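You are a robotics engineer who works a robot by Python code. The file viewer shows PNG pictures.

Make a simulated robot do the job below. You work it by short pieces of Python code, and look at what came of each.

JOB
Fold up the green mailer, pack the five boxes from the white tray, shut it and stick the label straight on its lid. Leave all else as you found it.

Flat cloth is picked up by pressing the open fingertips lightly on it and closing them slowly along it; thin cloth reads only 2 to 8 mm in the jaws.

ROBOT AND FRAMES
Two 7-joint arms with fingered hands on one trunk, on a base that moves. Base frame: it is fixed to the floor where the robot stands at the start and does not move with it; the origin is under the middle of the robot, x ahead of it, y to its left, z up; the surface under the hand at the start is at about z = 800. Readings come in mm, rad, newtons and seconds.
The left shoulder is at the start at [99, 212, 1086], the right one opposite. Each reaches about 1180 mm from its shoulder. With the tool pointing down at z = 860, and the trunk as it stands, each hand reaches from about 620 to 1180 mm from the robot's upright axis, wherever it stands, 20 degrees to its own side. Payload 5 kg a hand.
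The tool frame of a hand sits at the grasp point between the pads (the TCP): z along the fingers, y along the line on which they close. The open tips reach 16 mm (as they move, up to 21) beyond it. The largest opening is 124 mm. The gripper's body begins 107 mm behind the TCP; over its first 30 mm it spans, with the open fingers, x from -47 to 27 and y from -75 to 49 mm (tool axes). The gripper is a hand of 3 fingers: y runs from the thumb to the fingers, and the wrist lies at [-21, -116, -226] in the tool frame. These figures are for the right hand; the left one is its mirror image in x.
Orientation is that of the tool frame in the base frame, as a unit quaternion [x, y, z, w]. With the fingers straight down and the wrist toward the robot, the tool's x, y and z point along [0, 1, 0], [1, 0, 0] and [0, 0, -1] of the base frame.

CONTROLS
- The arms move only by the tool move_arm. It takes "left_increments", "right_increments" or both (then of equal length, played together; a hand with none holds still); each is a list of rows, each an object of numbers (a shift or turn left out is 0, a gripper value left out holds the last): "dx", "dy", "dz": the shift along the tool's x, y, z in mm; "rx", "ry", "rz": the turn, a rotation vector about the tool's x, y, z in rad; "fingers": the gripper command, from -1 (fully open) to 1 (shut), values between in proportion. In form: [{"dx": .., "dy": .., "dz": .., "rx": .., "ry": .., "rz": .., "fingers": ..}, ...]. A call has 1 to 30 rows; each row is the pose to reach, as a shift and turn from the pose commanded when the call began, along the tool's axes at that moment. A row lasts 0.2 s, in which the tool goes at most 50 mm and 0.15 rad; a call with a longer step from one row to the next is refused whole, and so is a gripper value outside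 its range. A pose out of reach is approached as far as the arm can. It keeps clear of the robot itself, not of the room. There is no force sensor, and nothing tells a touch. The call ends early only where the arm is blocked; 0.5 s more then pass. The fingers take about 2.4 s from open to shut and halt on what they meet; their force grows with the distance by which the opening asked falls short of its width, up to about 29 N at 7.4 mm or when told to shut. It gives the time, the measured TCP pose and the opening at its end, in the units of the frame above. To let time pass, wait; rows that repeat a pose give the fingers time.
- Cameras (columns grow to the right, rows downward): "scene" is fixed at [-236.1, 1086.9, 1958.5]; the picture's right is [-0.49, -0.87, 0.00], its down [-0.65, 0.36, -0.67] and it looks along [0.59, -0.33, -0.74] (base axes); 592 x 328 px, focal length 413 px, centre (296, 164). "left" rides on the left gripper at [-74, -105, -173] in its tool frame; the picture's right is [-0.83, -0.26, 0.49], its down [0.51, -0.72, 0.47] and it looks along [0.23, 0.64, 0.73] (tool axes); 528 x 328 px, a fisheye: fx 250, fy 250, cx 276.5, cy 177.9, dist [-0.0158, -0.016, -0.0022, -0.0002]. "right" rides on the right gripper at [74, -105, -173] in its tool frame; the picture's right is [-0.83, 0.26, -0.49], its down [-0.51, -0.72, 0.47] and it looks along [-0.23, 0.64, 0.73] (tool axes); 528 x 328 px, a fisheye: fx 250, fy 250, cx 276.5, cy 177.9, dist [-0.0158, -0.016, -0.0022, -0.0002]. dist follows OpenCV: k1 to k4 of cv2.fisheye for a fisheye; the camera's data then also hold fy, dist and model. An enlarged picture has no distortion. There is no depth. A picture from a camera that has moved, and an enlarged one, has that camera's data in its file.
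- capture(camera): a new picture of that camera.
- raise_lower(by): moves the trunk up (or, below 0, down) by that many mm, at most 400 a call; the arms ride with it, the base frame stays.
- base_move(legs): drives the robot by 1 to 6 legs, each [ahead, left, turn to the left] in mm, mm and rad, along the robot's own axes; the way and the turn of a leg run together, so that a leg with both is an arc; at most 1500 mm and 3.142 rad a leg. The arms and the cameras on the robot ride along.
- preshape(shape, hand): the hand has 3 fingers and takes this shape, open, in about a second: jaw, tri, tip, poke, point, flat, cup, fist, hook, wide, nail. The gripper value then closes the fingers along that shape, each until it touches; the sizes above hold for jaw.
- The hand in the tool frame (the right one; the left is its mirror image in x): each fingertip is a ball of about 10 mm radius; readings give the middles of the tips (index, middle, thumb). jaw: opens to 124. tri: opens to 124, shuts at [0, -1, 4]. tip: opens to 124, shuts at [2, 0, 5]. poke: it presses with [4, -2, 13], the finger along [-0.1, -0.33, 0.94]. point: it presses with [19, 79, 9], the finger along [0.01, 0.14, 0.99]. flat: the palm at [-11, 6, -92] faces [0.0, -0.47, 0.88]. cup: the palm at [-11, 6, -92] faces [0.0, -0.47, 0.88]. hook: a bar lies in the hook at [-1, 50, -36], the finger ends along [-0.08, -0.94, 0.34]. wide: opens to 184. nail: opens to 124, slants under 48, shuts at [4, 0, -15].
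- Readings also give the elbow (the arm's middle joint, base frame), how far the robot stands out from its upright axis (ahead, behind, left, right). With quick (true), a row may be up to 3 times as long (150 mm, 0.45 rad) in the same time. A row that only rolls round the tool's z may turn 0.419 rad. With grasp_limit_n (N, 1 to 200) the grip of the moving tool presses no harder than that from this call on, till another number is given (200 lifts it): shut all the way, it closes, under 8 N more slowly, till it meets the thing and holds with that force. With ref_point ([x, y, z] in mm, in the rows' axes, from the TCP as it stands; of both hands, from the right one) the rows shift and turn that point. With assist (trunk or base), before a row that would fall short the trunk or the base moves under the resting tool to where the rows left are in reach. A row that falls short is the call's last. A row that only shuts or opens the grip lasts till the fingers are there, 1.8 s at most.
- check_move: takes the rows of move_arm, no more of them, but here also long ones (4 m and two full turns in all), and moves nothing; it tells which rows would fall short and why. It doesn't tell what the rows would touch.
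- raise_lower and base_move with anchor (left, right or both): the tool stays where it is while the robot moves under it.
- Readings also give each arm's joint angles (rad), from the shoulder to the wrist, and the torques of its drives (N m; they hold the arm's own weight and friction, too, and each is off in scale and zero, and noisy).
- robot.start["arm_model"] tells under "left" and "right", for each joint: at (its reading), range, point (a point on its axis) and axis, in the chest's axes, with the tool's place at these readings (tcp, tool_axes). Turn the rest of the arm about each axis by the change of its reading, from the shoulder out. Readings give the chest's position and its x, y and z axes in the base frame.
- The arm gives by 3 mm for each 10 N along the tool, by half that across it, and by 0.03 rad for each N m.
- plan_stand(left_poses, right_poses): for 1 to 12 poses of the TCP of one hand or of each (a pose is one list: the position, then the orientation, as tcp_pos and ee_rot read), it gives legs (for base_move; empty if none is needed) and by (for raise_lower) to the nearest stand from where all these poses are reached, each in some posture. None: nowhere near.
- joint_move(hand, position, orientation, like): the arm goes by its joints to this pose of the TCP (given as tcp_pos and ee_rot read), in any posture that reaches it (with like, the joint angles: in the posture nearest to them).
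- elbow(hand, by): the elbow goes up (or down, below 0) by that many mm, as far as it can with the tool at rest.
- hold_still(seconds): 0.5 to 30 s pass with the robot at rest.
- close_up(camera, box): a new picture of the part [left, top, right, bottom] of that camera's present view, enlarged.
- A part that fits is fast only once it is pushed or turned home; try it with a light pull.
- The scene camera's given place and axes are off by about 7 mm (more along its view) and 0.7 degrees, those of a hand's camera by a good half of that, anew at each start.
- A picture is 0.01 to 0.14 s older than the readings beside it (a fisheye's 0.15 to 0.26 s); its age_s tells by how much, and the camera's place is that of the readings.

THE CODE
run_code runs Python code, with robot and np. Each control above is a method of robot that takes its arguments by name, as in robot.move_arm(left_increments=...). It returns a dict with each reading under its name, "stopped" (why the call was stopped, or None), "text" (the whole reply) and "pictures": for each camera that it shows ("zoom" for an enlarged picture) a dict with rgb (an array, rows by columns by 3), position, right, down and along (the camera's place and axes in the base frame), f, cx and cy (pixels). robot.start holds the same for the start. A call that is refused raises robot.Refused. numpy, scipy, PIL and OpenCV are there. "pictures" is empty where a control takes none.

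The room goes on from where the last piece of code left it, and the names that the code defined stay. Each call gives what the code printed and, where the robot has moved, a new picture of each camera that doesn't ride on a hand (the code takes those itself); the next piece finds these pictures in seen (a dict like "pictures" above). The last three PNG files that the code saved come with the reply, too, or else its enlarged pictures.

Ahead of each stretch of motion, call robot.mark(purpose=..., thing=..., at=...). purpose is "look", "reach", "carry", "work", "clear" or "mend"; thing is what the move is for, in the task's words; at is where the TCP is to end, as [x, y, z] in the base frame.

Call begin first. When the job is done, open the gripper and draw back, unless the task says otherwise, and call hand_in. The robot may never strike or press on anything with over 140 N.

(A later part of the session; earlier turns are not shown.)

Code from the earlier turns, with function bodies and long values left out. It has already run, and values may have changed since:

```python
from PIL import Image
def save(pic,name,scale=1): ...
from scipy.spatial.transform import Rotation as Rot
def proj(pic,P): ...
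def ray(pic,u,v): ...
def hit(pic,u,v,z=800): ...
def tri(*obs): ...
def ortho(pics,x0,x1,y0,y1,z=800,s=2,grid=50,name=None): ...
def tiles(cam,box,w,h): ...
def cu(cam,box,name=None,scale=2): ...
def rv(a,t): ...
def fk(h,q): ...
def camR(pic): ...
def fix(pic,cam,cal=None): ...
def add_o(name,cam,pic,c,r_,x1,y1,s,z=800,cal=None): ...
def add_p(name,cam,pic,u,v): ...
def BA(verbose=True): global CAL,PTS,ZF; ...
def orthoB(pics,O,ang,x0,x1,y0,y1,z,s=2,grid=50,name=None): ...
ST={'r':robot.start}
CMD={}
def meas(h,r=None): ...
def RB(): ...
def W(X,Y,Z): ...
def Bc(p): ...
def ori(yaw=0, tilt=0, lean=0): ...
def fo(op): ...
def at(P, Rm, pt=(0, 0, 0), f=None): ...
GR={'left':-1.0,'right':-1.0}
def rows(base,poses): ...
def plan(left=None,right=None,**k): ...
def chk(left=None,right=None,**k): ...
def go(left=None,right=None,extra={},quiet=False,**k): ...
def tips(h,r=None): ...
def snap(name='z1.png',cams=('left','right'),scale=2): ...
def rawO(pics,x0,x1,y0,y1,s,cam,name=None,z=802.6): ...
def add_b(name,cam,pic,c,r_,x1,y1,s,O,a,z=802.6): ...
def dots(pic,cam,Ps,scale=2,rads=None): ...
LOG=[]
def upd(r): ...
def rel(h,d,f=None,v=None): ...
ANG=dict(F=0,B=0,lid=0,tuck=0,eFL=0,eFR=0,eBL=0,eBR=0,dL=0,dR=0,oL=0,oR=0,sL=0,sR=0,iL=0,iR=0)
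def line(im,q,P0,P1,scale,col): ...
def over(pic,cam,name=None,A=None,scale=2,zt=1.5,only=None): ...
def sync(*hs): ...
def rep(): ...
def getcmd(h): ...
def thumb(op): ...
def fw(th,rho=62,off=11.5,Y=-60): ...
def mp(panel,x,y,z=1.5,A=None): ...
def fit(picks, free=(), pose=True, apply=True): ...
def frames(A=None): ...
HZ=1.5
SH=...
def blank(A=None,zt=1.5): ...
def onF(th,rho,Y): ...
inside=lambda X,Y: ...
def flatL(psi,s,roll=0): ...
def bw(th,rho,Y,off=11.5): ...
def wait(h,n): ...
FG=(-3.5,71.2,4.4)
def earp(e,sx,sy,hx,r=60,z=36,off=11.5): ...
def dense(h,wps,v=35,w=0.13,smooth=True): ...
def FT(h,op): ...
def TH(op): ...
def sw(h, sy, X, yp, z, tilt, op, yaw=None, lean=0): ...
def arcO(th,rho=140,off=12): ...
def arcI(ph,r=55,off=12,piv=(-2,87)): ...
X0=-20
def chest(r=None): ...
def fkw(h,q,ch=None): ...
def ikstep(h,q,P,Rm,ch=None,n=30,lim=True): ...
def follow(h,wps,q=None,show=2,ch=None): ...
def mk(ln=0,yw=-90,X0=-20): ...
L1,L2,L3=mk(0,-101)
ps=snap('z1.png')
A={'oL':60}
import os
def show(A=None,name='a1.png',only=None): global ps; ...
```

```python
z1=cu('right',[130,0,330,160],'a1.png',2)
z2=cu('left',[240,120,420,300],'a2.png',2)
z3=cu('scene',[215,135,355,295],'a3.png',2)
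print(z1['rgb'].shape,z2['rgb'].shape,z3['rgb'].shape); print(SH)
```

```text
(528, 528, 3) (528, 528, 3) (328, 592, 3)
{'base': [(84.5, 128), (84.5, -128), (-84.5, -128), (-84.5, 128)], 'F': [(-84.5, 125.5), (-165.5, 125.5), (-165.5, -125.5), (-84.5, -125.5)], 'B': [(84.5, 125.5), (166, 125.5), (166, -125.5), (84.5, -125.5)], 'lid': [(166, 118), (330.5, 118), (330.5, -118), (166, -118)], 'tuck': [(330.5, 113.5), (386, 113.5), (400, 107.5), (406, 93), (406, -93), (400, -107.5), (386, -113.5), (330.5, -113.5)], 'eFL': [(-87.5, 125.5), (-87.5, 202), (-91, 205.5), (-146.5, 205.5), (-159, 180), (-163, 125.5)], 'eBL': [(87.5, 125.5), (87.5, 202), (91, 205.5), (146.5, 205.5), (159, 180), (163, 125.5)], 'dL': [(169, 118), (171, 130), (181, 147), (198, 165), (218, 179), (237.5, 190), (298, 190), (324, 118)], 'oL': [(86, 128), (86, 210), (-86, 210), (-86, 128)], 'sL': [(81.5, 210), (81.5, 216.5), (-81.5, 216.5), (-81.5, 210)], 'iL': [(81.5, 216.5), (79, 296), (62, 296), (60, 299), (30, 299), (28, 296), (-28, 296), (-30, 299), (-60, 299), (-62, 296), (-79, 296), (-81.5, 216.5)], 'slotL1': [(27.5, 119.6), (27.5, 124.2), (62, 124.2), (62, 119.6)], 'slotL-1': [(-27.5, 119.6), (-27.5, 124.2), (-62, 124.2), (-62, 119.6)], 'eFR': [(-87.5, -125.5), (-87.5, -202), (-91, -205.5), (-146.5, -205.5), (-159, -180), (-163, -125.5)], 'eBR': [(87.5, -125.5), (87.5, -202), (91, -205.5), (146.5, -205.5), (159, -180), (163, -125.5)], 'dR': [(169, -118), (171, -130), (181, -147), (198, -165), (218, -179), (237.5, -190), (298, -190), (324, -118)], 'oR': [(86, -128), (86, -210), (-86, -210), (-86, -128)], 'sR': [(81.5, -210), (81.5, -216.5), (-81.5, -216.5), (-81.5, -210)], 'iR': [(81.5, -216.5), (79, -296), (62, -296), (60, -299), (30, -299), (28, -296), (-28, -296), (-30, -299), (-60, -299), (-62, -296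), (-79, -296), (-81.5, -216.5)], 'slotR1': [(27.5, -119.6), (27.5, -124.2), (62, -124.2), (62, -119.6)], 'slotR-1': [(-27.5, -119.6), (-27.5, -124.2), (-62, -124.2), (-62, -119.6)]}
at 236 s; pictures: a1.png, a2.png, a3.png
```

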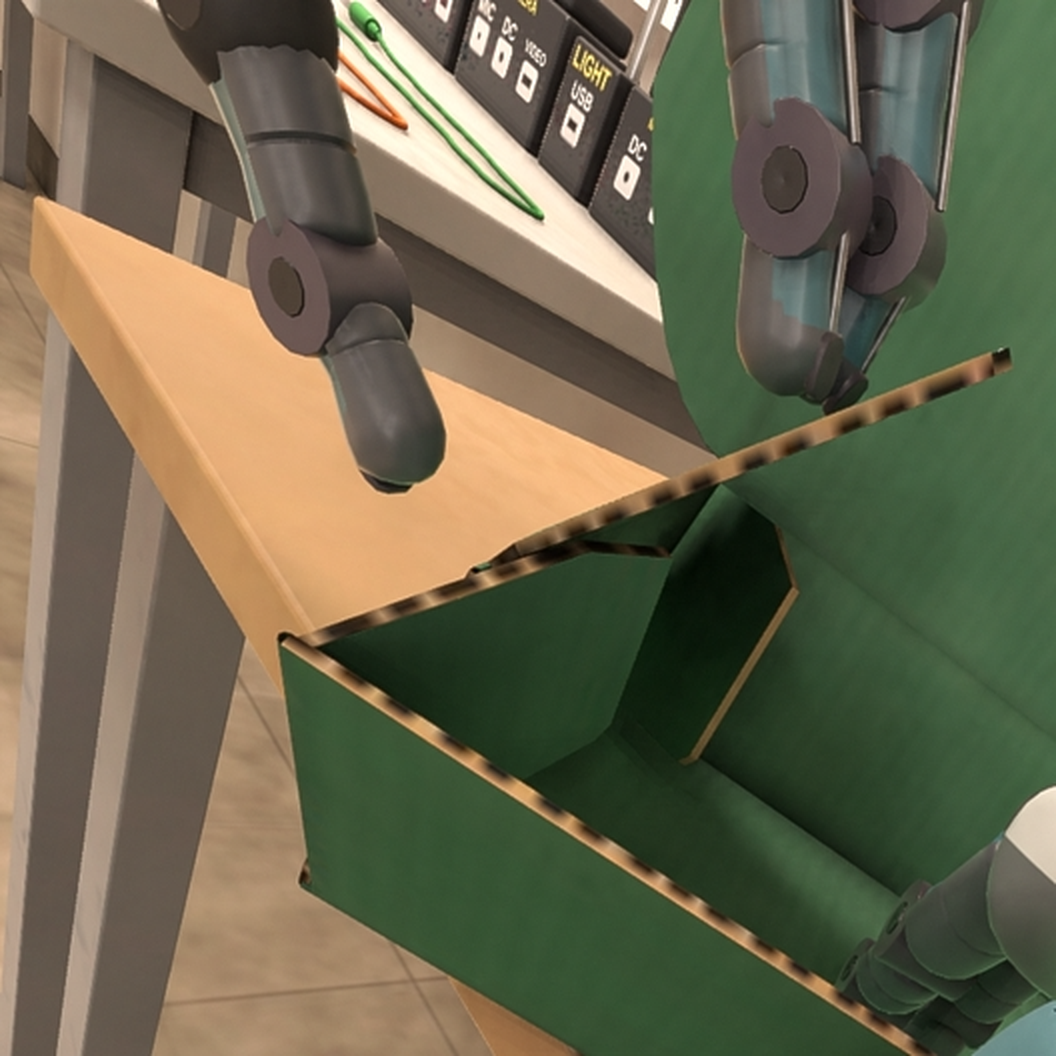

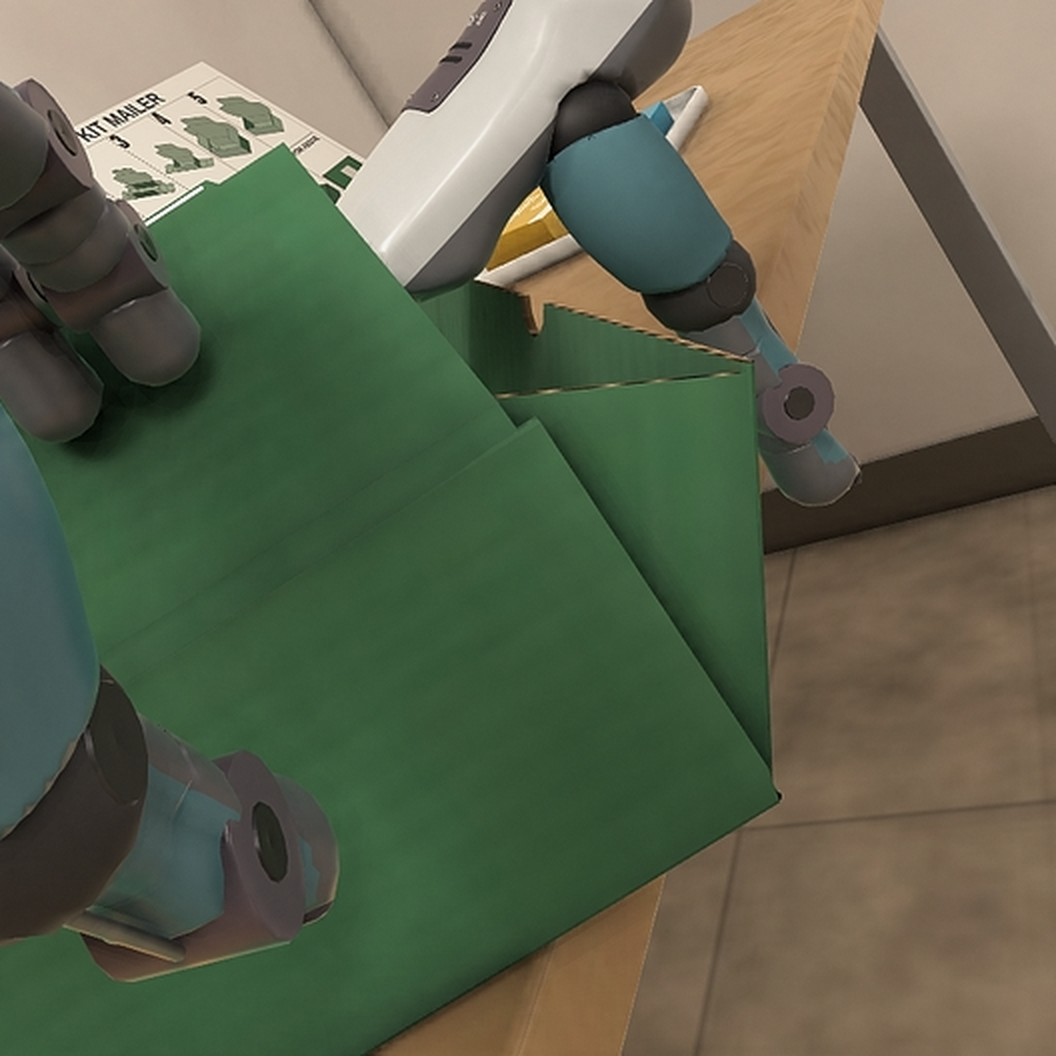

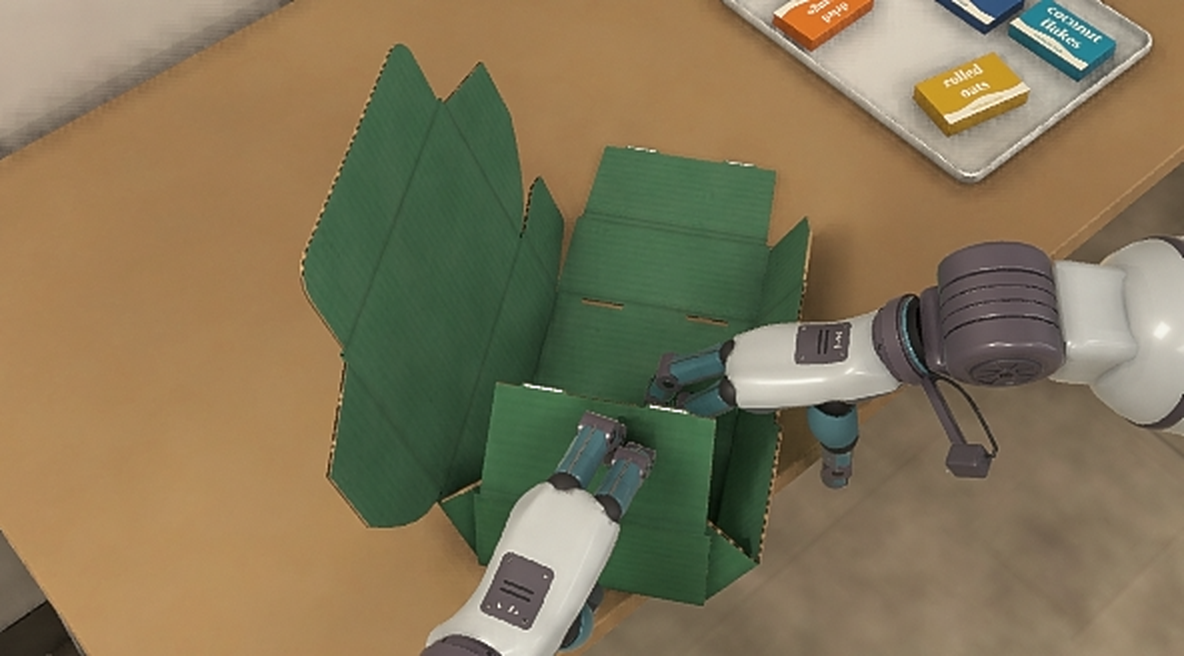

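```python
P=[(z2,'left',2,537,417,'oL',-86,210,0),(z2,'left',2,285,142,'iL',-79,296,0),(z2,'left',2,752,365,'F',-165.5,125.5,1.5),(z2,'left',2,779,797,'base',-86,128,0),
(z1,'right',2,1003,358,'iL',-79,296,1.5),(z1,'right',2,478,570,'oL',-86,210,1.5),(z1,'right',2,283,638,'F',-165.5,125.5,0),(z1,'right',2,668,553,'eFL',-146.5,205.5,1.5),(z1,'right',2,583,545,'eFL',-159,180,1.5),
(z1,'right',2,795,590,'eBL',146.5,205.5,1.5),(z1,'right',2,778,528,'eBL',159,180,1.5),(z1,'right',2,688,762,'eBL',89,204,1.5),
(z3,'scene',2,496,383,'iL',79,296,0),(z3,'scene',2,716,418,'iL',-79,296,0),(z3,'scene',2,441,502,'B',166,125.5,1.5),(z3,'scene',2,343,353,'lid',330.5,118,1.5),(z3,'scene',2,442,100,'lid',330.5,-118,1.5)]
ANG.update(oL=105,sL=5,iL=0,eFL=110,eBL=120)
fit(P,free=('oL','sL','F','B','eFL','eBL','lid'))
print(HZ)
```

```text
shift [ 0.8 -0.6 -0.3] {'oL': 97.5, 'sL': 30.1, 'F': 63.2, 'B': 71.7, 'eFL': 108.0, 'eBL': 125.0, 'lid': -0.5} res [0.3 1.4 1.6 1.1 2.4 1.8 2.  2.3 2.  1.1 1.3 0.7 0.8 2.1 2.3 1.6 1.4]
pose [398.9 754.2 800. ] 49.80935927373398
1.5
at 236 s; pictures: none, as the robot has not moved
```

```python
seenop={}
for r in LOG:
    for h in ('left','right'):
        if r.get(h+'_shape')=='jaw': seenop[(h,round(r[h+'_opening']))]=r[h+'_fingertips']
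for k in sorted(seenop,key=lambda k:k[1]): print(k,seenop[k])
print(Bc(CMD['right'][0]+CMD['right'][1]@FG), GR)
print(RB().T@CMD['right'][1])
```

```text
('left', 0) [[-9.2, 1.4, 2.9], [18.2, 5.9, 4.2], [4.0, 3.8, -0.7]]
('right', 0) [[8.9, 4.1, 3.9], [-14.3, 1.0, 3.5], [-0.5, -6.4, 2.1]]
('right', 27) [[7.5, 26.2, 5.5], [-16.0, 24.2, 5.2], [0.6, -30.9, 4.8]]
('right', 30) [[8.7, 25.0, 4.7], [-16.0, 24.2, 5.2], [-0.2, -23.5, 3.4]]
('right', 54) [[8.8, 37.3, 4.2], [-16.4, 37.4, 4.3], [-0.4, -39.1, 3.6]]
('right', 56) [[8.6, 39.4, 4.9], [-15.7, 39.0, 5.1], [-0.6, -36.2, 3.4]]
('right', 59) [[8.6, 39.4, 4.9], [-15.7, 39.0, 5.1], [0.9, -39.7, 3.4]]
('right', 60) [[8.6, 39.4, 4.9], [-15.7, 39.0, 5.1], [-0.4, -39.4, 2.9]]
('left', 78) [[-6.8, 47.7, 5.4], [15.4, 47.9, 4.3], [0.0, -50.0, 3.8]]
('left', 79) [[-6.8, 47.7, 5.4], [16.0, 49.2, 4.8], [0.0, -50.0, 3.8]]
('right', 109) [[9.1, 67.1, 4.0], [-16.3, 67.7, 4.6], [-0.4, -60.1, 3.3]]
('right', 111) [[9.4, 71.4, 4.3], [-15.4, 72.2, 5.0], [1.0, -70.1, 1.5]]
('left', 111) [[-9.6, 72.3, 4.7], [16.0, 60.8, 6.4], [-1.8, -66.5, 3.7]]
('right', 115) [[7.8, 70.7, 3.8], [-15.3, 72.3, 5.2], [0.3, -71.7, 1.8]]
('right', 116) [[7.5, 64.3, 6.4], [-16.0, 72.1, 5.5], [-0.8, -71.9, 2.2]]
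('right', 117) [[7.3, 73.4, 3.0], [-15.8, 76.4, 2.8], [0.6, -71.7, 1.5]]
('right', 118) [[7.6, 71.8, 4.6], [-15.5, 73.8, 3.3], [0.3, -71.7, 1.8]]
('right', 119) [[8.0, 72.2, 2.9], [-15.1, 80.4, 1.5], [0.4, -72.5, 2.2]]
[-27.  -12.6   4.6] {'left': -0.25806451612903225, 'right': -1.0}
[[-0.   1.   0.2]
 [ 1.   0.   0. ]
 [ 0.   0.2 -1. ]]
at 236 s; pictures: none, as the robot has not moved
```

```python
def rp(tilt,op,z=6,X=-27,Y=-12.6): return at((X,Y,z),ori(0,tilt),FT('right',op)+[0,-0.8*(op>120),0],fo(op))
Rw=[rp(3,120,5),rp(-4,104),rp(-4,78)+(5,),rp(-4,53)+(4.5,)]
Lw=[sw('left',1,X0,-39,121,42,78,yaw=-101)+(4,),sw('left',1,X0,-45,110,41,78,yaw=-101)+(2,)]
r=chk(left=Lw,right=Rw)
robot.mark(purpose='work',thing='front wall and left inner wall of the green mailer',at=Lw[-1][0].tolist())
go(left=Lw,right=Rw)
show({'oL':92,'sL':72,'F':86},only=['oL','sL','iL','eFL','eBL','F','base','B','lid'])
print(tips('left').round(1),tips('right').round(1))
```

```text
10 rows: every row is in reach
left fingertips at the last pose, as now bent (base frame): [[313.0, 786.0, 909.0], [333.0, 800.0, 910.0], [273.0, 849.0, 846.0]]
right fingertips at the last pose, as now bent (base frame): [[404.0, 759.0, 804.0], [422.0, 745.0, 803.0], [318.0, 645.0, 816.0]]
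t 241.0
left B [-15.5 122.7  81.4] err [ 0.2 -0.8 -0.2] [-0.2  0.1 -0.2] open 78.0 q [1.22, 1.28, -1.26, 2.17, 0.19, 0.11, 0.88] elb [ 66. 770. 313.]
right B [-62.7  -7.   20.1] err [1.7 1.5 4.7] [-0.1 -1.6 -0.3] open 70.8 q [1.15, 0.56, -0.9, 2.03, 0.72, -1.35, 0.32] elb [-575. -138.  115.]
drift {'left': array([0.1, 0.7, 0.4]), 'right': array([-1.2,  0.6,  2.5])}
[[-29.8  85.3 108.8]
 [ -8.3  80.1 109.3]
 [ -8.7 157.2  45.6]] [[ -22.2    0.9   13.5]
 [ -26.8  -22.9   13.8]
 [-119.5   -5.7   19.4]]
at 241 s; pictures: scene, a1.png
```

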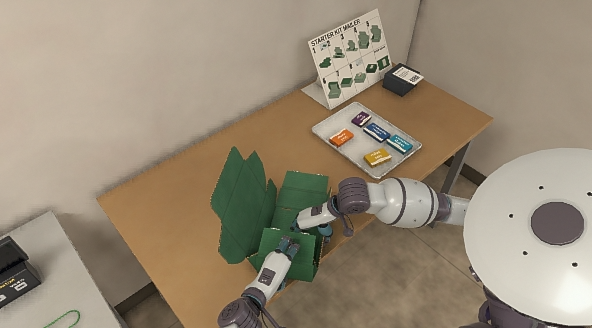

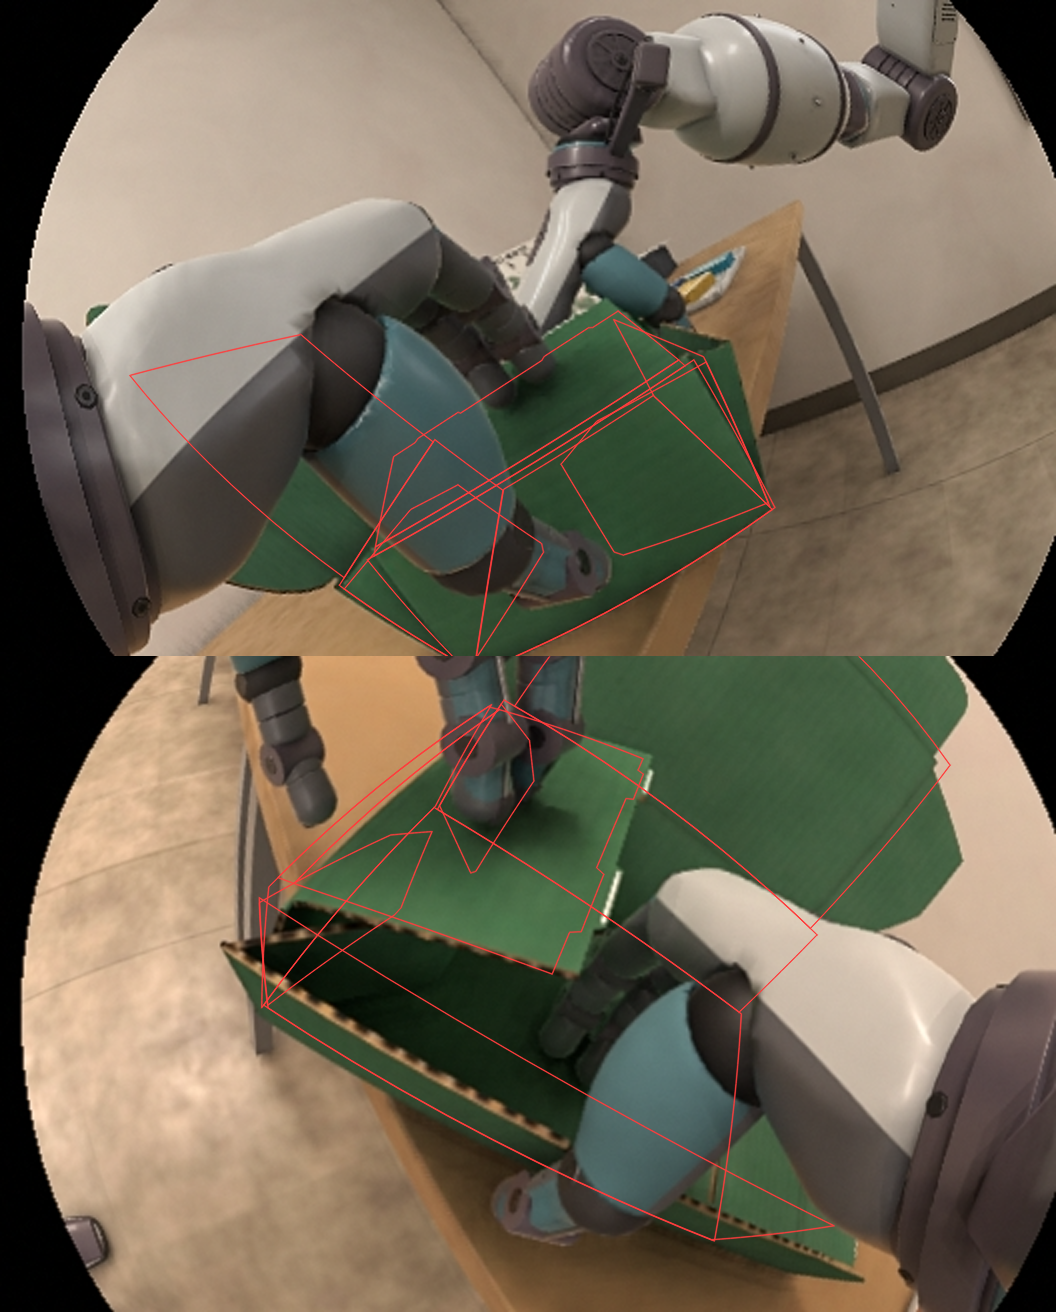

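```python
z1=cu('right',[100,20,340,260],'a1.png',2)
z2=cu('left',[240,120,420,300],'a2.png',2)
z3=cu('scene',[205,135,355,295],'a3.png',2)
r=upd(robot.check_move(right_increments=[{'dx':0}])) if False else None
```

```text
at 241 s; pictures: a1.png, a2.png, a3.png
```

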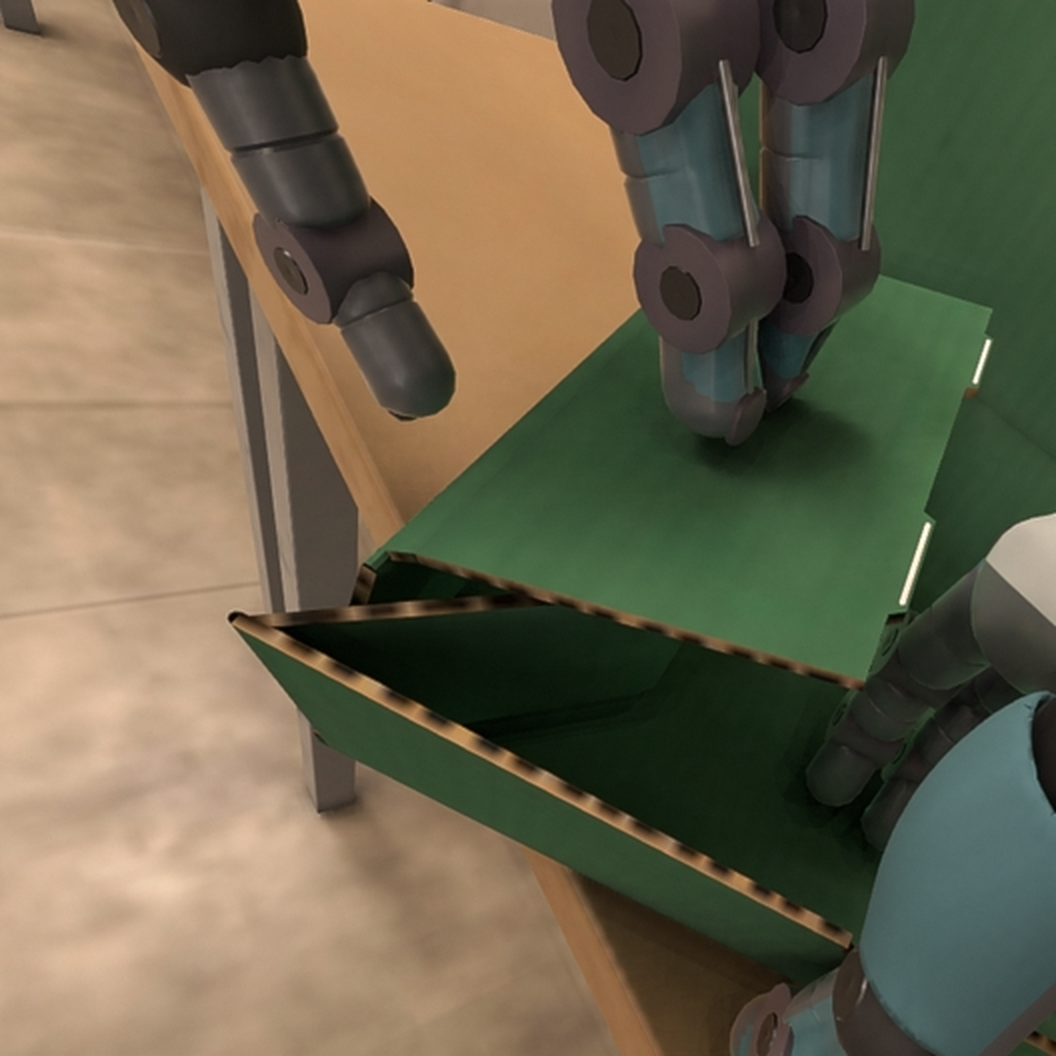

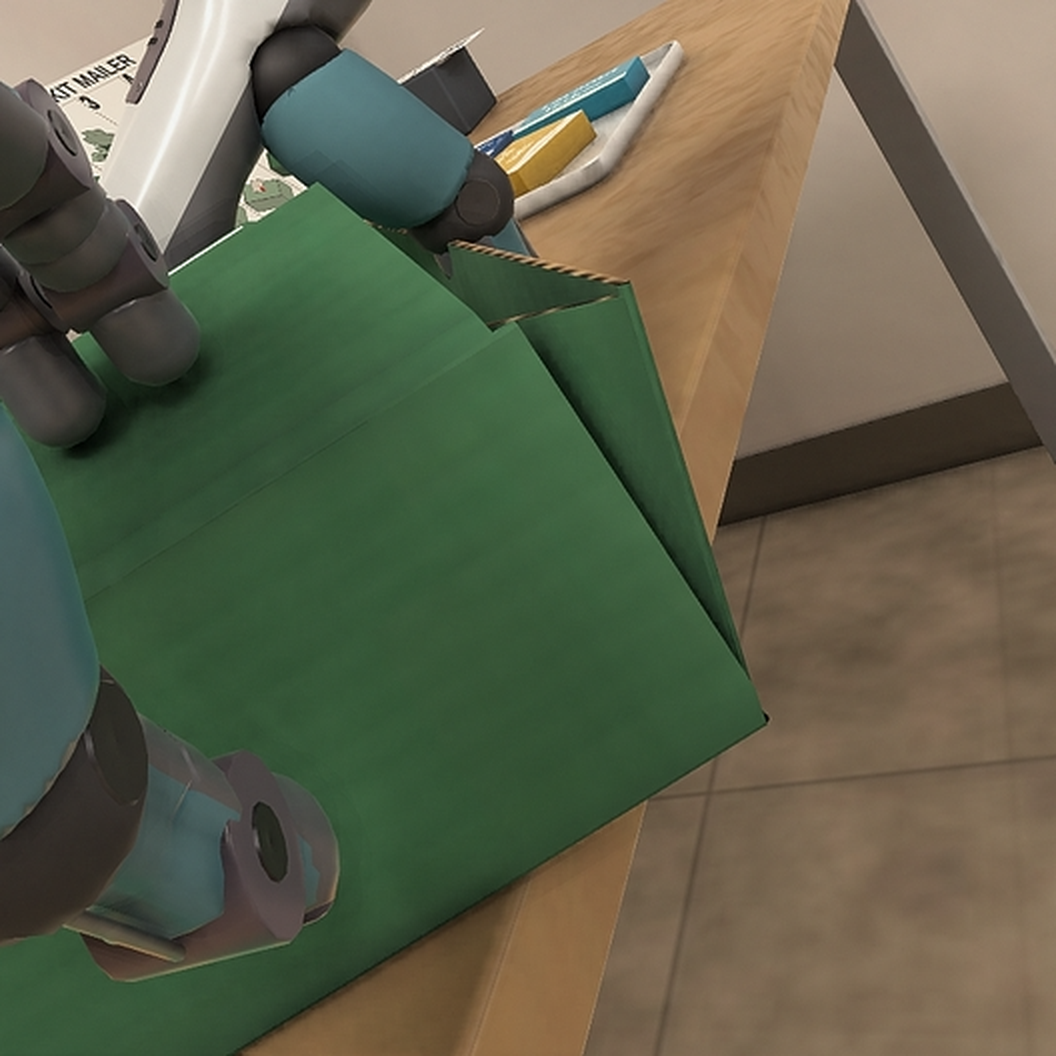

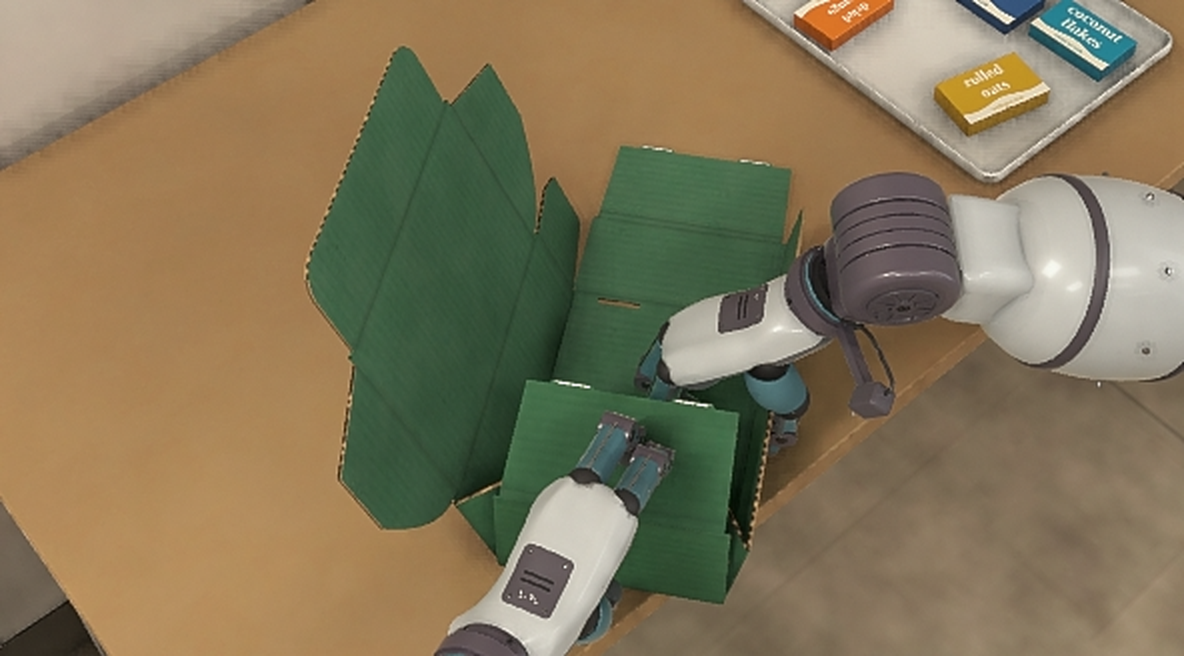

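```python
P=[(z2,'left',2,517,323,'oL',-86,210,0),(z2,'left',2,317,181,'iL',-79,296,0),(z2,'left',2,630,283,'F',-165.5,125.5,1.5),(z2,'left',2,767,719,'base',-86,128,0),
(z1,'right',2,865,684,'iL',-79,296,1.5),(z1,'right',2,992,309,'iL',79,296,0),(z1,'right',2,368,568,'oL',-86,210,1.5),(z1,'right',2,232,617,'F',-165.5,125.5,0),(z1,'right',2,392,555,'iL',-81.5,216.5,1.5),(z1,'right',2,683,646,'eFL',-146.5,205.5,1.5),
(z3,'scene',2,527,380,'iL',79,296,0),(z3,'scene',2,738,412,'iL',-79,296,0),(z3,'scene',2,455,502,'B',166,125.5,1.5),(z3,'scene',2,351,356,'lid',330.5,118,1.5),(z3,'scene',2,448,104,'lid',330.5,-118,1.5),(z3,'scene',2,621,147,'iR',79,-296,3),(z3,'scene',2,791,169,'iR',-79,-296,3)]
ANG.update(oL=102,sL=50,iL=0,eFL=120,F=72)
fit([p for i,p in enumerate(P) if i!=9],free=('oL','sL','iL','F','B','lid'))
over(z1,'right','a1.png',only=['oL','sL','iL','eFL','eBL','F','base'])
```

```text
shift [ 1.4 -0.1  1.1] {'oL': 96.6, 'sL': 60.4, 'iL': 3.1, 'F': 75.8, 'B': 69.2, 'lid': 0.2} res [1.4 2.1 1.1 2.  1.  2.4 2.9 2.1 5.5 1.2 3.1 0.9 2.6 1.8 1.2 1.7]
pose [399.9 755.1 800. ] 50.91878630841059
at 241 s; pictures: a1.png
```

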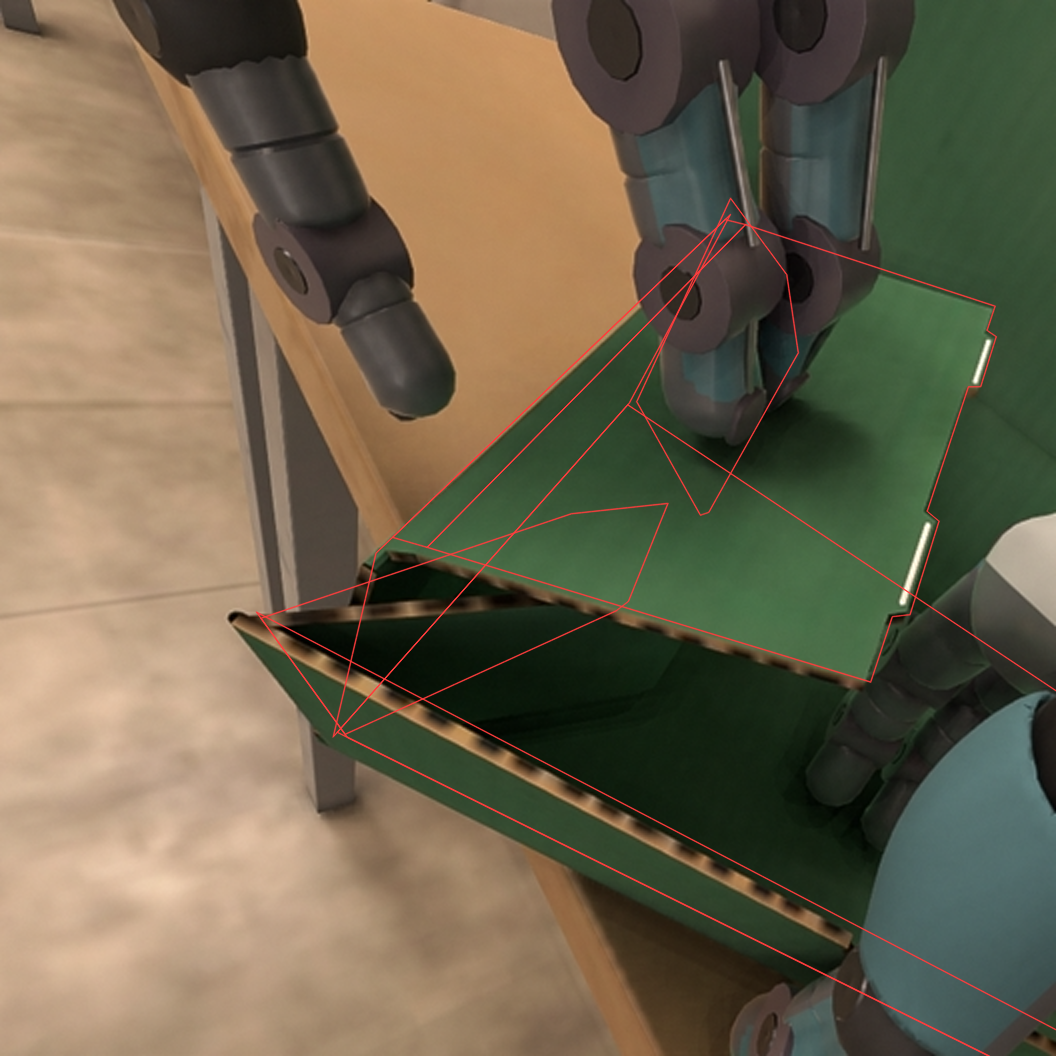

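```python
print(Bc(CMD['left'][0]+CMD['left'][1]@FT('left',78)))
Lw=[sw('left',1,-19,-39,106.5,47,78,yaw=-101)+(4,),sw('left',1,-19,-30,103.5,50,78,yaw=-101)+(4,)]
r=chk(left=Lw)
robot.mark(purpose='work',thing='left inner wall of the green mailer',at=Lw[-1][0].tolist())
go(left=Lw)
z1=cu('right',[100,20,340,260],'a1.png',2)
z2=cu('left',[240,120,420,300],'a2.png',2)
z3=cu('scene',[205,135,355,295],'a3.png',2)
print(tips('left').round(1),tips('right').round(1))
```

```text
[-19.6  84.2 110.4]
5 rows: every row is in reach
left fingertips at the last pose, as now bent (base frame): [[303.0, 795.0, 902.0], [321.0, 811.0, 902.0], [269.0, 849.0, 828.0]]
t 243.0
left B [-15.5 132.9  70.7] err [0.3 0.3 2.2] [-0.3 -0.4 -0.1] open 78.9 q [0.72, 1.2, -0.8, 2.13, 0.22, 0.25, 0.71] elb [ 36. 797. 244.]
right B [-66.2  -5.8  18.4] err [-8.1  2.   7.1] [-0.1 -0.6  0.1] open 37.8 q [1.16, 0.56, -0.9, 2.02, 0.74, -1.36, 0.31] elb [-577. -128.  117.]
drift {'left': array([-0. , -0.2, -0.3]), 'right': array([ 7.8, -0.8, -4.1])}
[[-29.1 100.3 103.9]
 [ -7.   95.4 106.2]
 [ -9.6 161.4  29.8]] [[-42.8   2.2  14.6]
 [-38.6 -20.8  14.3]
 [-98.6  -4.4  17.5]]
at 243 s; pictures: scene, a1.png, a2.png, a3.png
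```

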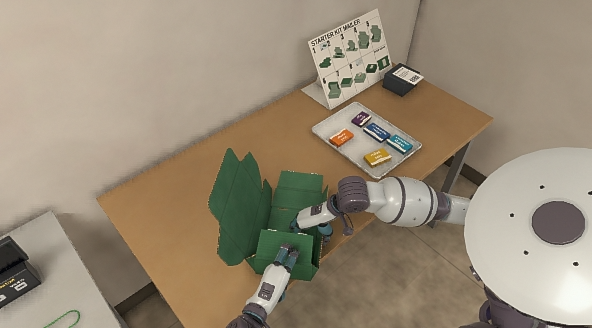

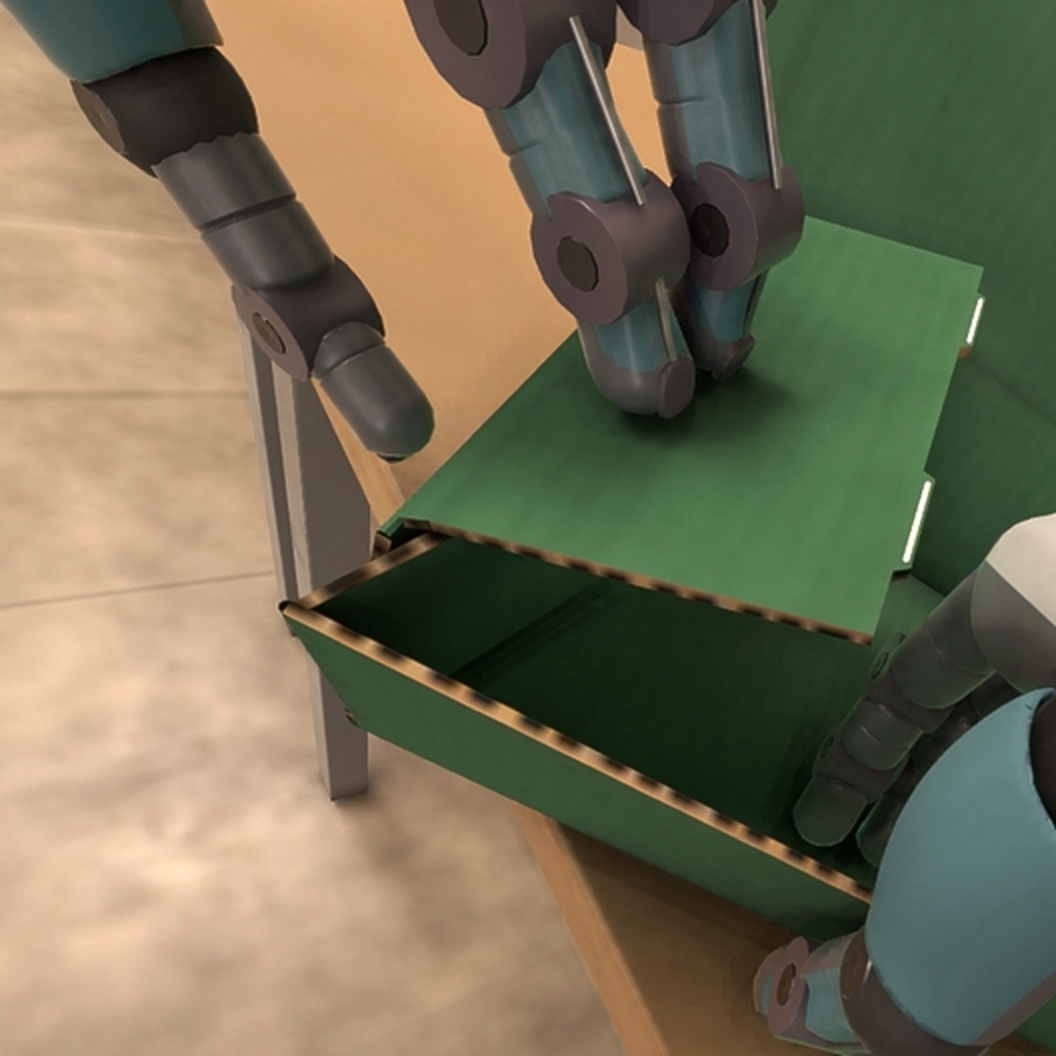

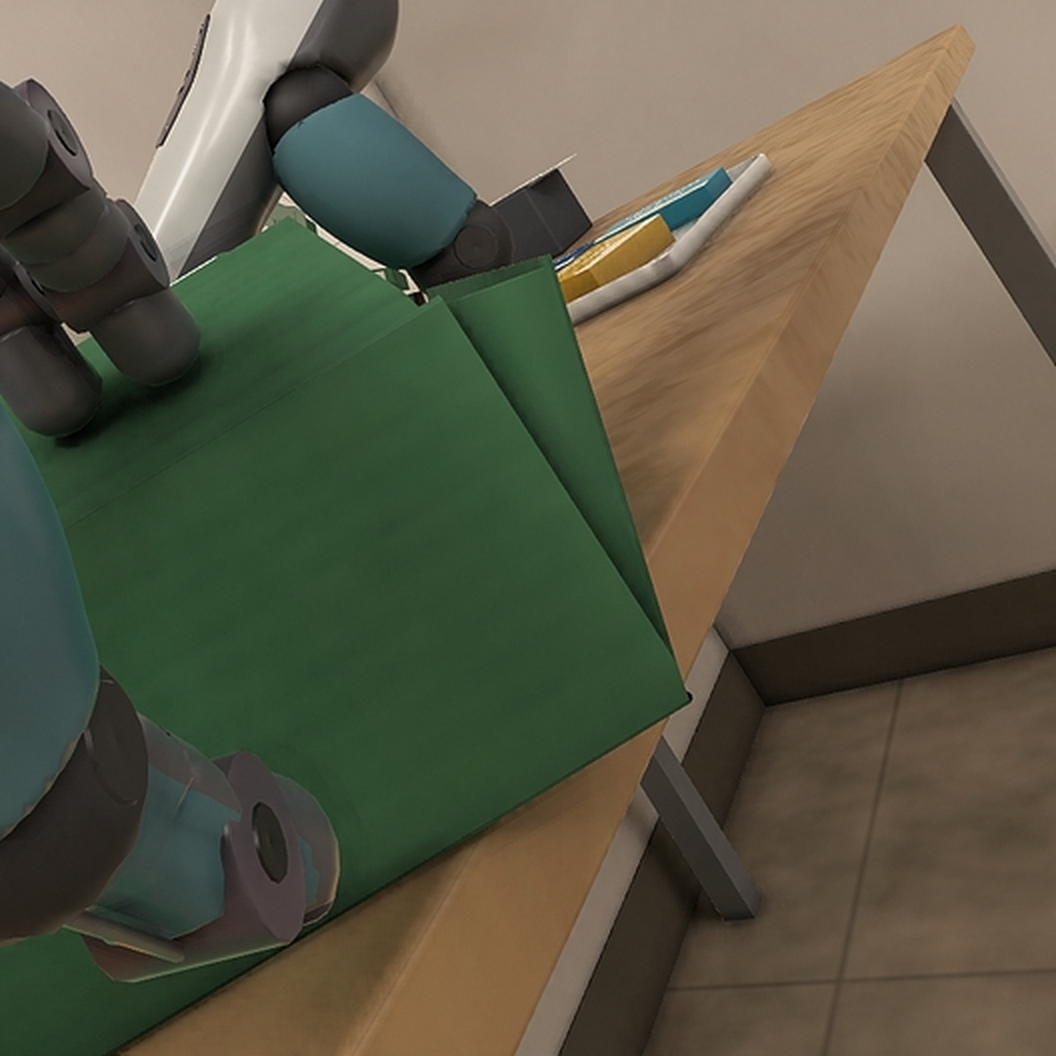

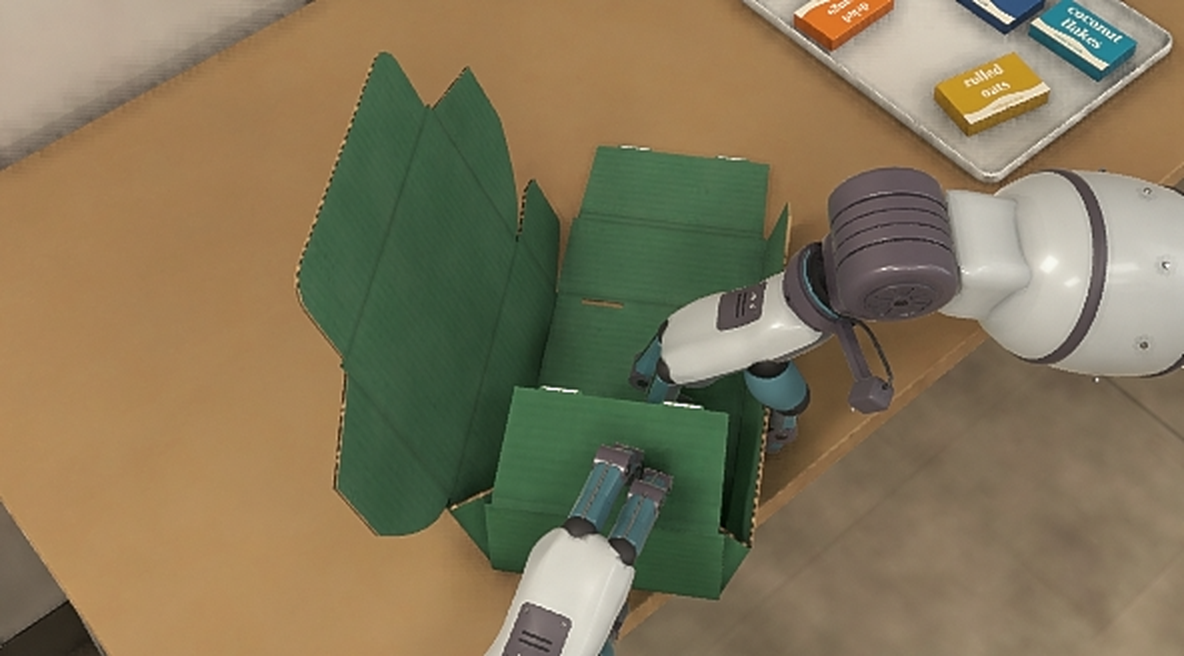

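```python
P=[(z2,'left',2,442,296,'oL',-86,210,0),(z2,'left',2,295,216,'iL',-79,296,0),(z2,'left',2,550,256,'F',-165.5,125.5,1.5),(z2,'left',2,690,699,'base',-86,128,0),
(z1,'right',2,871,641,'iL',-79,296,1.5),(z1,'right',2,983,267,'iL',79,296,0),(z1,'right',2,383,541,'oL',-86,210,1.5),(z1,'right',2,282,606,'F',-165.5,125.5,0),(z1,'right',2,405,525,'iL',-81.5,216.5,1.5),
(z3,'scene',2,513,388,'iL',79,296,0),(z3,'scene',2,728,413,'iL',-79,296,0),(z3,'scene',2,449,510,'B',166,125.5,1.5),(z3,'scene',2,343,366,'lid',330.5,118,1.5),(z3,'scene',2,431,107,'lid',330.5,-118,1.5),(z3,'scene',2,598,146,'iR',79,-296,3),(z3,'scene',2,769,164,'iR',-79,-296,3),
(z3,'scene',2,492,569,'base',86,128,0),(z3,'scene',2,719,599,'base',-86,128,0),(z3,'scene',2,484,503,'oL',86,210,0),(z3,'scene',2,751,547,'F',-165.5,125.5,0)]
ANG.update(oL=92,sL=40,iL=30,eFL=95,eBL=95)
fit(P,free=('oL','sL','iL','F','B','lid'))
over(z1,'right','a1.png',only=['oL','sL','iL','eFL','eBL','F','base'])
print(tips('left').round(1),tips('right').round(1))
print(ST['r']['text'])
```

```text
shift [9.6 1.3 2.1] {'oL': 94.8, 'sL': 24.9, 'iL': 40.9, 'F': 75.7, 'B': 70.7, 'lid': -1.1} res [0.6 3.  1.7 1.  1.2 1.9 1.7 2.5 4.  0.4 1.9 0.9 1.4 1.  0.3 1.7 0.6 1.4 2.3 1.1]
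pose [405.  763.4 800. ] 53.03000726705242
[[-35.1 100.4 103.9]
 [-13.1  94.7 106.2]
 [-13.4 160.7  29.8]] [[ -52.4    2.8   14.6]
 [ -49.   -20.3   14.3]
 [-108.3   -1.7   17.5]]
time_s: 243.0
left_tcp_pos: [286.9, 826.9, 870.7]
left_ee_rot: [0.852, 0.307, 0.148, 0.398]
left_opening: 78.9
left_shape: jaw
left_fingertips: [[-6.8, 47.7, 5.4], [15.9, 49.7, 4.4], [0.0, -50.0, 3.8]]
left_joint angles: [0.721, 1.203, -0.803, 2.128, 0.223, 0.25, 0.71]
left_joint torques: [16.35, 22.1, 12.03, 8.68, 0.17, 0.61, -0.12]
left_elbow: [-196.2, 1286.0, 1044.0]
right_tcp_pos: [362.7, 700.1, 818.4]
right_ee_rot: [0.342, 0.939, -0.028, -0.009]
right_opening: 37.8
right_shape: jaw
right_fingertips: [[8.4, 23.4, 2.4], [-14.5, 28.0, 2.5], [0.9, -32.3, 2.8]]
right_joint angles: [1.159, 0.557, -0.902, 2.023, 0.738, -1.365, 0.314]
right_joint torques: [26.11, 2.02, 8.6, 1.77, -0.45, 0.9, 0.67]
right_elbow: [135.7, 226.8, 916.9]
left joints allow a turn about the tool's z of: [4.189, -2.618]
trunk travel left (down, up): [-426.0, 137.0]
robot x, y, heading: [-263.9, 622.9, 0.112]
stands out: [710.0, 262.0, 740.0, 533.0]
chest position: [-211.8, 629.4, 1242.2]
chest axes: [[0.8798, 0.1009, -0.4646], [-0.1137, 0.9935, 0.0006], [0.4616, 0.0523, 0.8855]]
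at 243 s; pictures: a1.png
```

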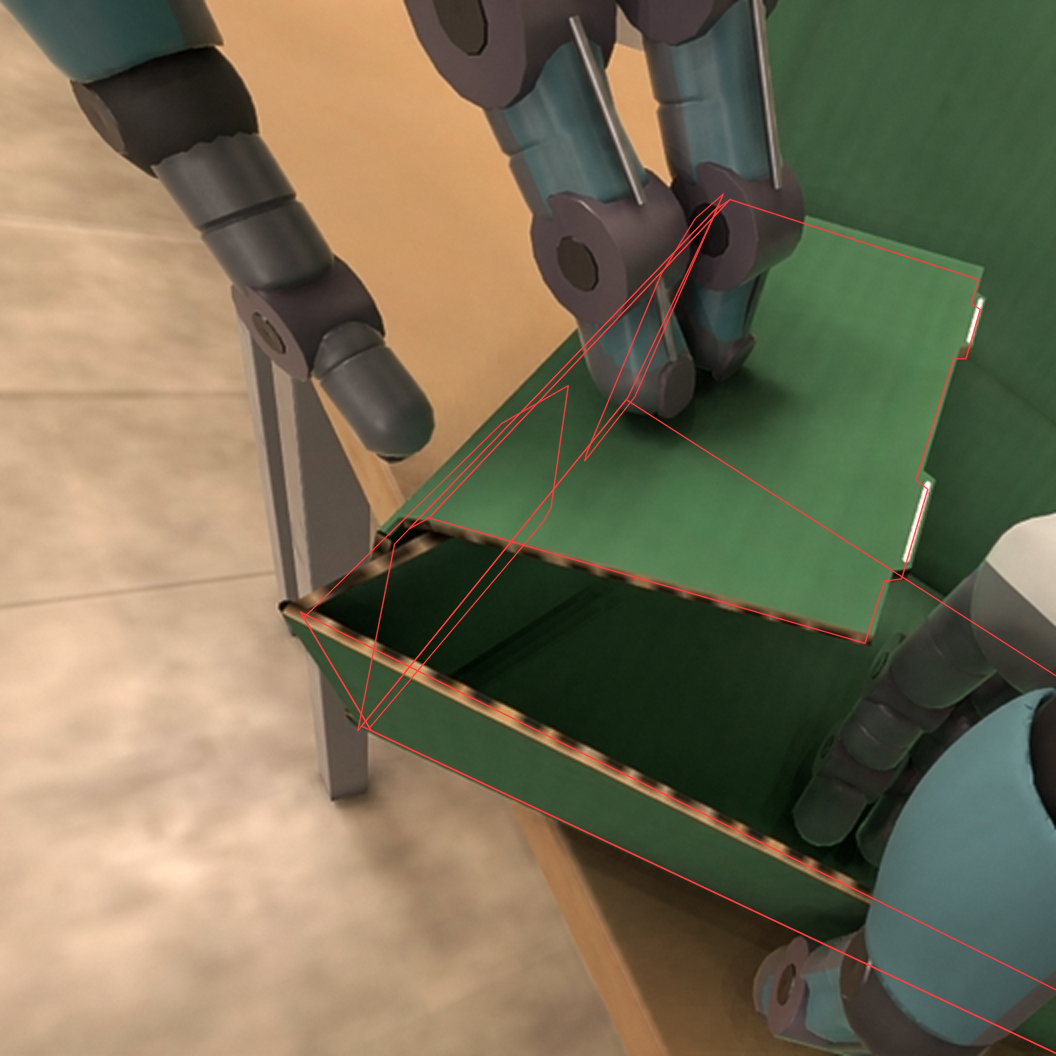

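```python
c=robot.capture(camera='right'); print([k for k in c if k!='pictures']); 
if 'right_opening' in c: print(c['right_opening'],c['right_fingertips'],Bc(c['right_tcp_pos']))
r=robot.check_move(right_increments=[{'dx':0}]); print(r['text'])
print(Bc(CMD['right'][0]),Bc(CMD['left'][0]+CMD['left'][1]@FT('left',78)))
fit([(z1,'right',2,603,590,'eFL',-89,204,1.5),(z1,'right',2,282,606,'F',-165.5,125.5,0)],free=('eFL',),pose=False,apply=False)
```

```text
['stopped', 'text', 'taken']
every row is in reach
right fingertips at the last pose, as now bent (base frame): [[380.0, 732.0, 807.0], [402.0, 721.0, 806.0], [342.0, 673.0, 812.0]]
[-68.   -6.6  11.3] [-25.1  97.5 103.2]
shift [-0.  0.  0.] {'eFL': 115.1} res [5.5 2.5]
at 243 s; pictures: scene
```

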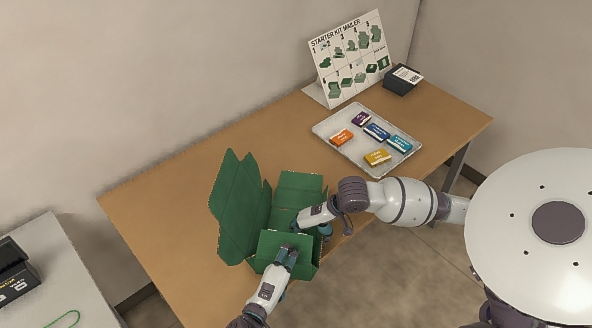

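```python
ST['r']['right_fingertips']=[[8.8,37,4.3],[-16.2,37,4.4],[0,-37,3.5]]; sync('right')
f0=Bc(CMD['right'][0]+CMD['right'][1]@FT('right',53)); print(f0, np.degrees(Rot.from_matrix(CMD['right'][1]@ori(0,-4).T).as_rotvec()))
Rw=[at((f0[0],f0[1],5.5),ori(-2,-6),FT('right',53))+(.3,),at((f0[0],f0[1],4),ori(-1,-16),FT('right',53))+(.35,)]
Lw=[sw('left',1,-24,-16,111,49,78,yaw=-103)+(5,),sw('left',1,-24,-11,118,48,78,yaw=-103)+(3,)]
r=chk(left=Lw,right=Rw)
robot.mark(purpose='mend',thing='front wall and left side wall of the green mailer',at=Lw[-1][0].tolist())
go(left=Lw,right=Rw)
z1=cu('right',[100,20,340,260],'a1.png',2)
z2=cu('left',[240,120,420,300],'a2.png',2)
z3=cu('scene',[205,135,355,295],'a3.png',2)
print(tips('left').round(1),tips('right').round(1))
```

```text
[-38.  -11.1   6.3] [-0.   0.  -3.2]
18 rows: every row is in reach
left fingertips at the last pose, as now bent (base frame): [[288.0, 807.0, 917.0], [307.0, 822.0, 918.0], [252.0, 863.0, 845.0]]
right fingertips at the last pose, as now bent (base frame): [[380.0, 731.0, 805.0], [402.0, 721.0, 803.0], [345.0, 673.0, 824.0]]
t 247.3
left B [-18.3 152.6  84.6] err [ 1.3 -0.4 -0.8] [-0.3  0.2 -0. ] open 78.7 q [0.7, 1.28, -0.78, 2.18, 0.25, 0.23, 0.73] elb [ 58. 810. 279.]
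right B [-66.8  -5.8  28.3] err [5.9 1.6 9.4] [ 0.3 -2.  -0.3] open 53.5 q [1.26, 0.48, -0.94, 1.92, 0.84, -1.55, 0.29] elb [-534. -115.  134.]
drift {'left': array([-0.3,  0.1,  0.9]), 'right': array([-0.9, -0.4,  0.6])}
[[-32.9 119.3 116.7]
 [-12.3 113.4 117.3]
 [-11.6 182.3  44.7]] [[ -32.     2.2   14.9]
 [ -32.9  -23.    15.6]
 [-103.1   -4.8   32.8]]
at 247 s; pictures: scene, a1.png, a2.png, a3.png
```

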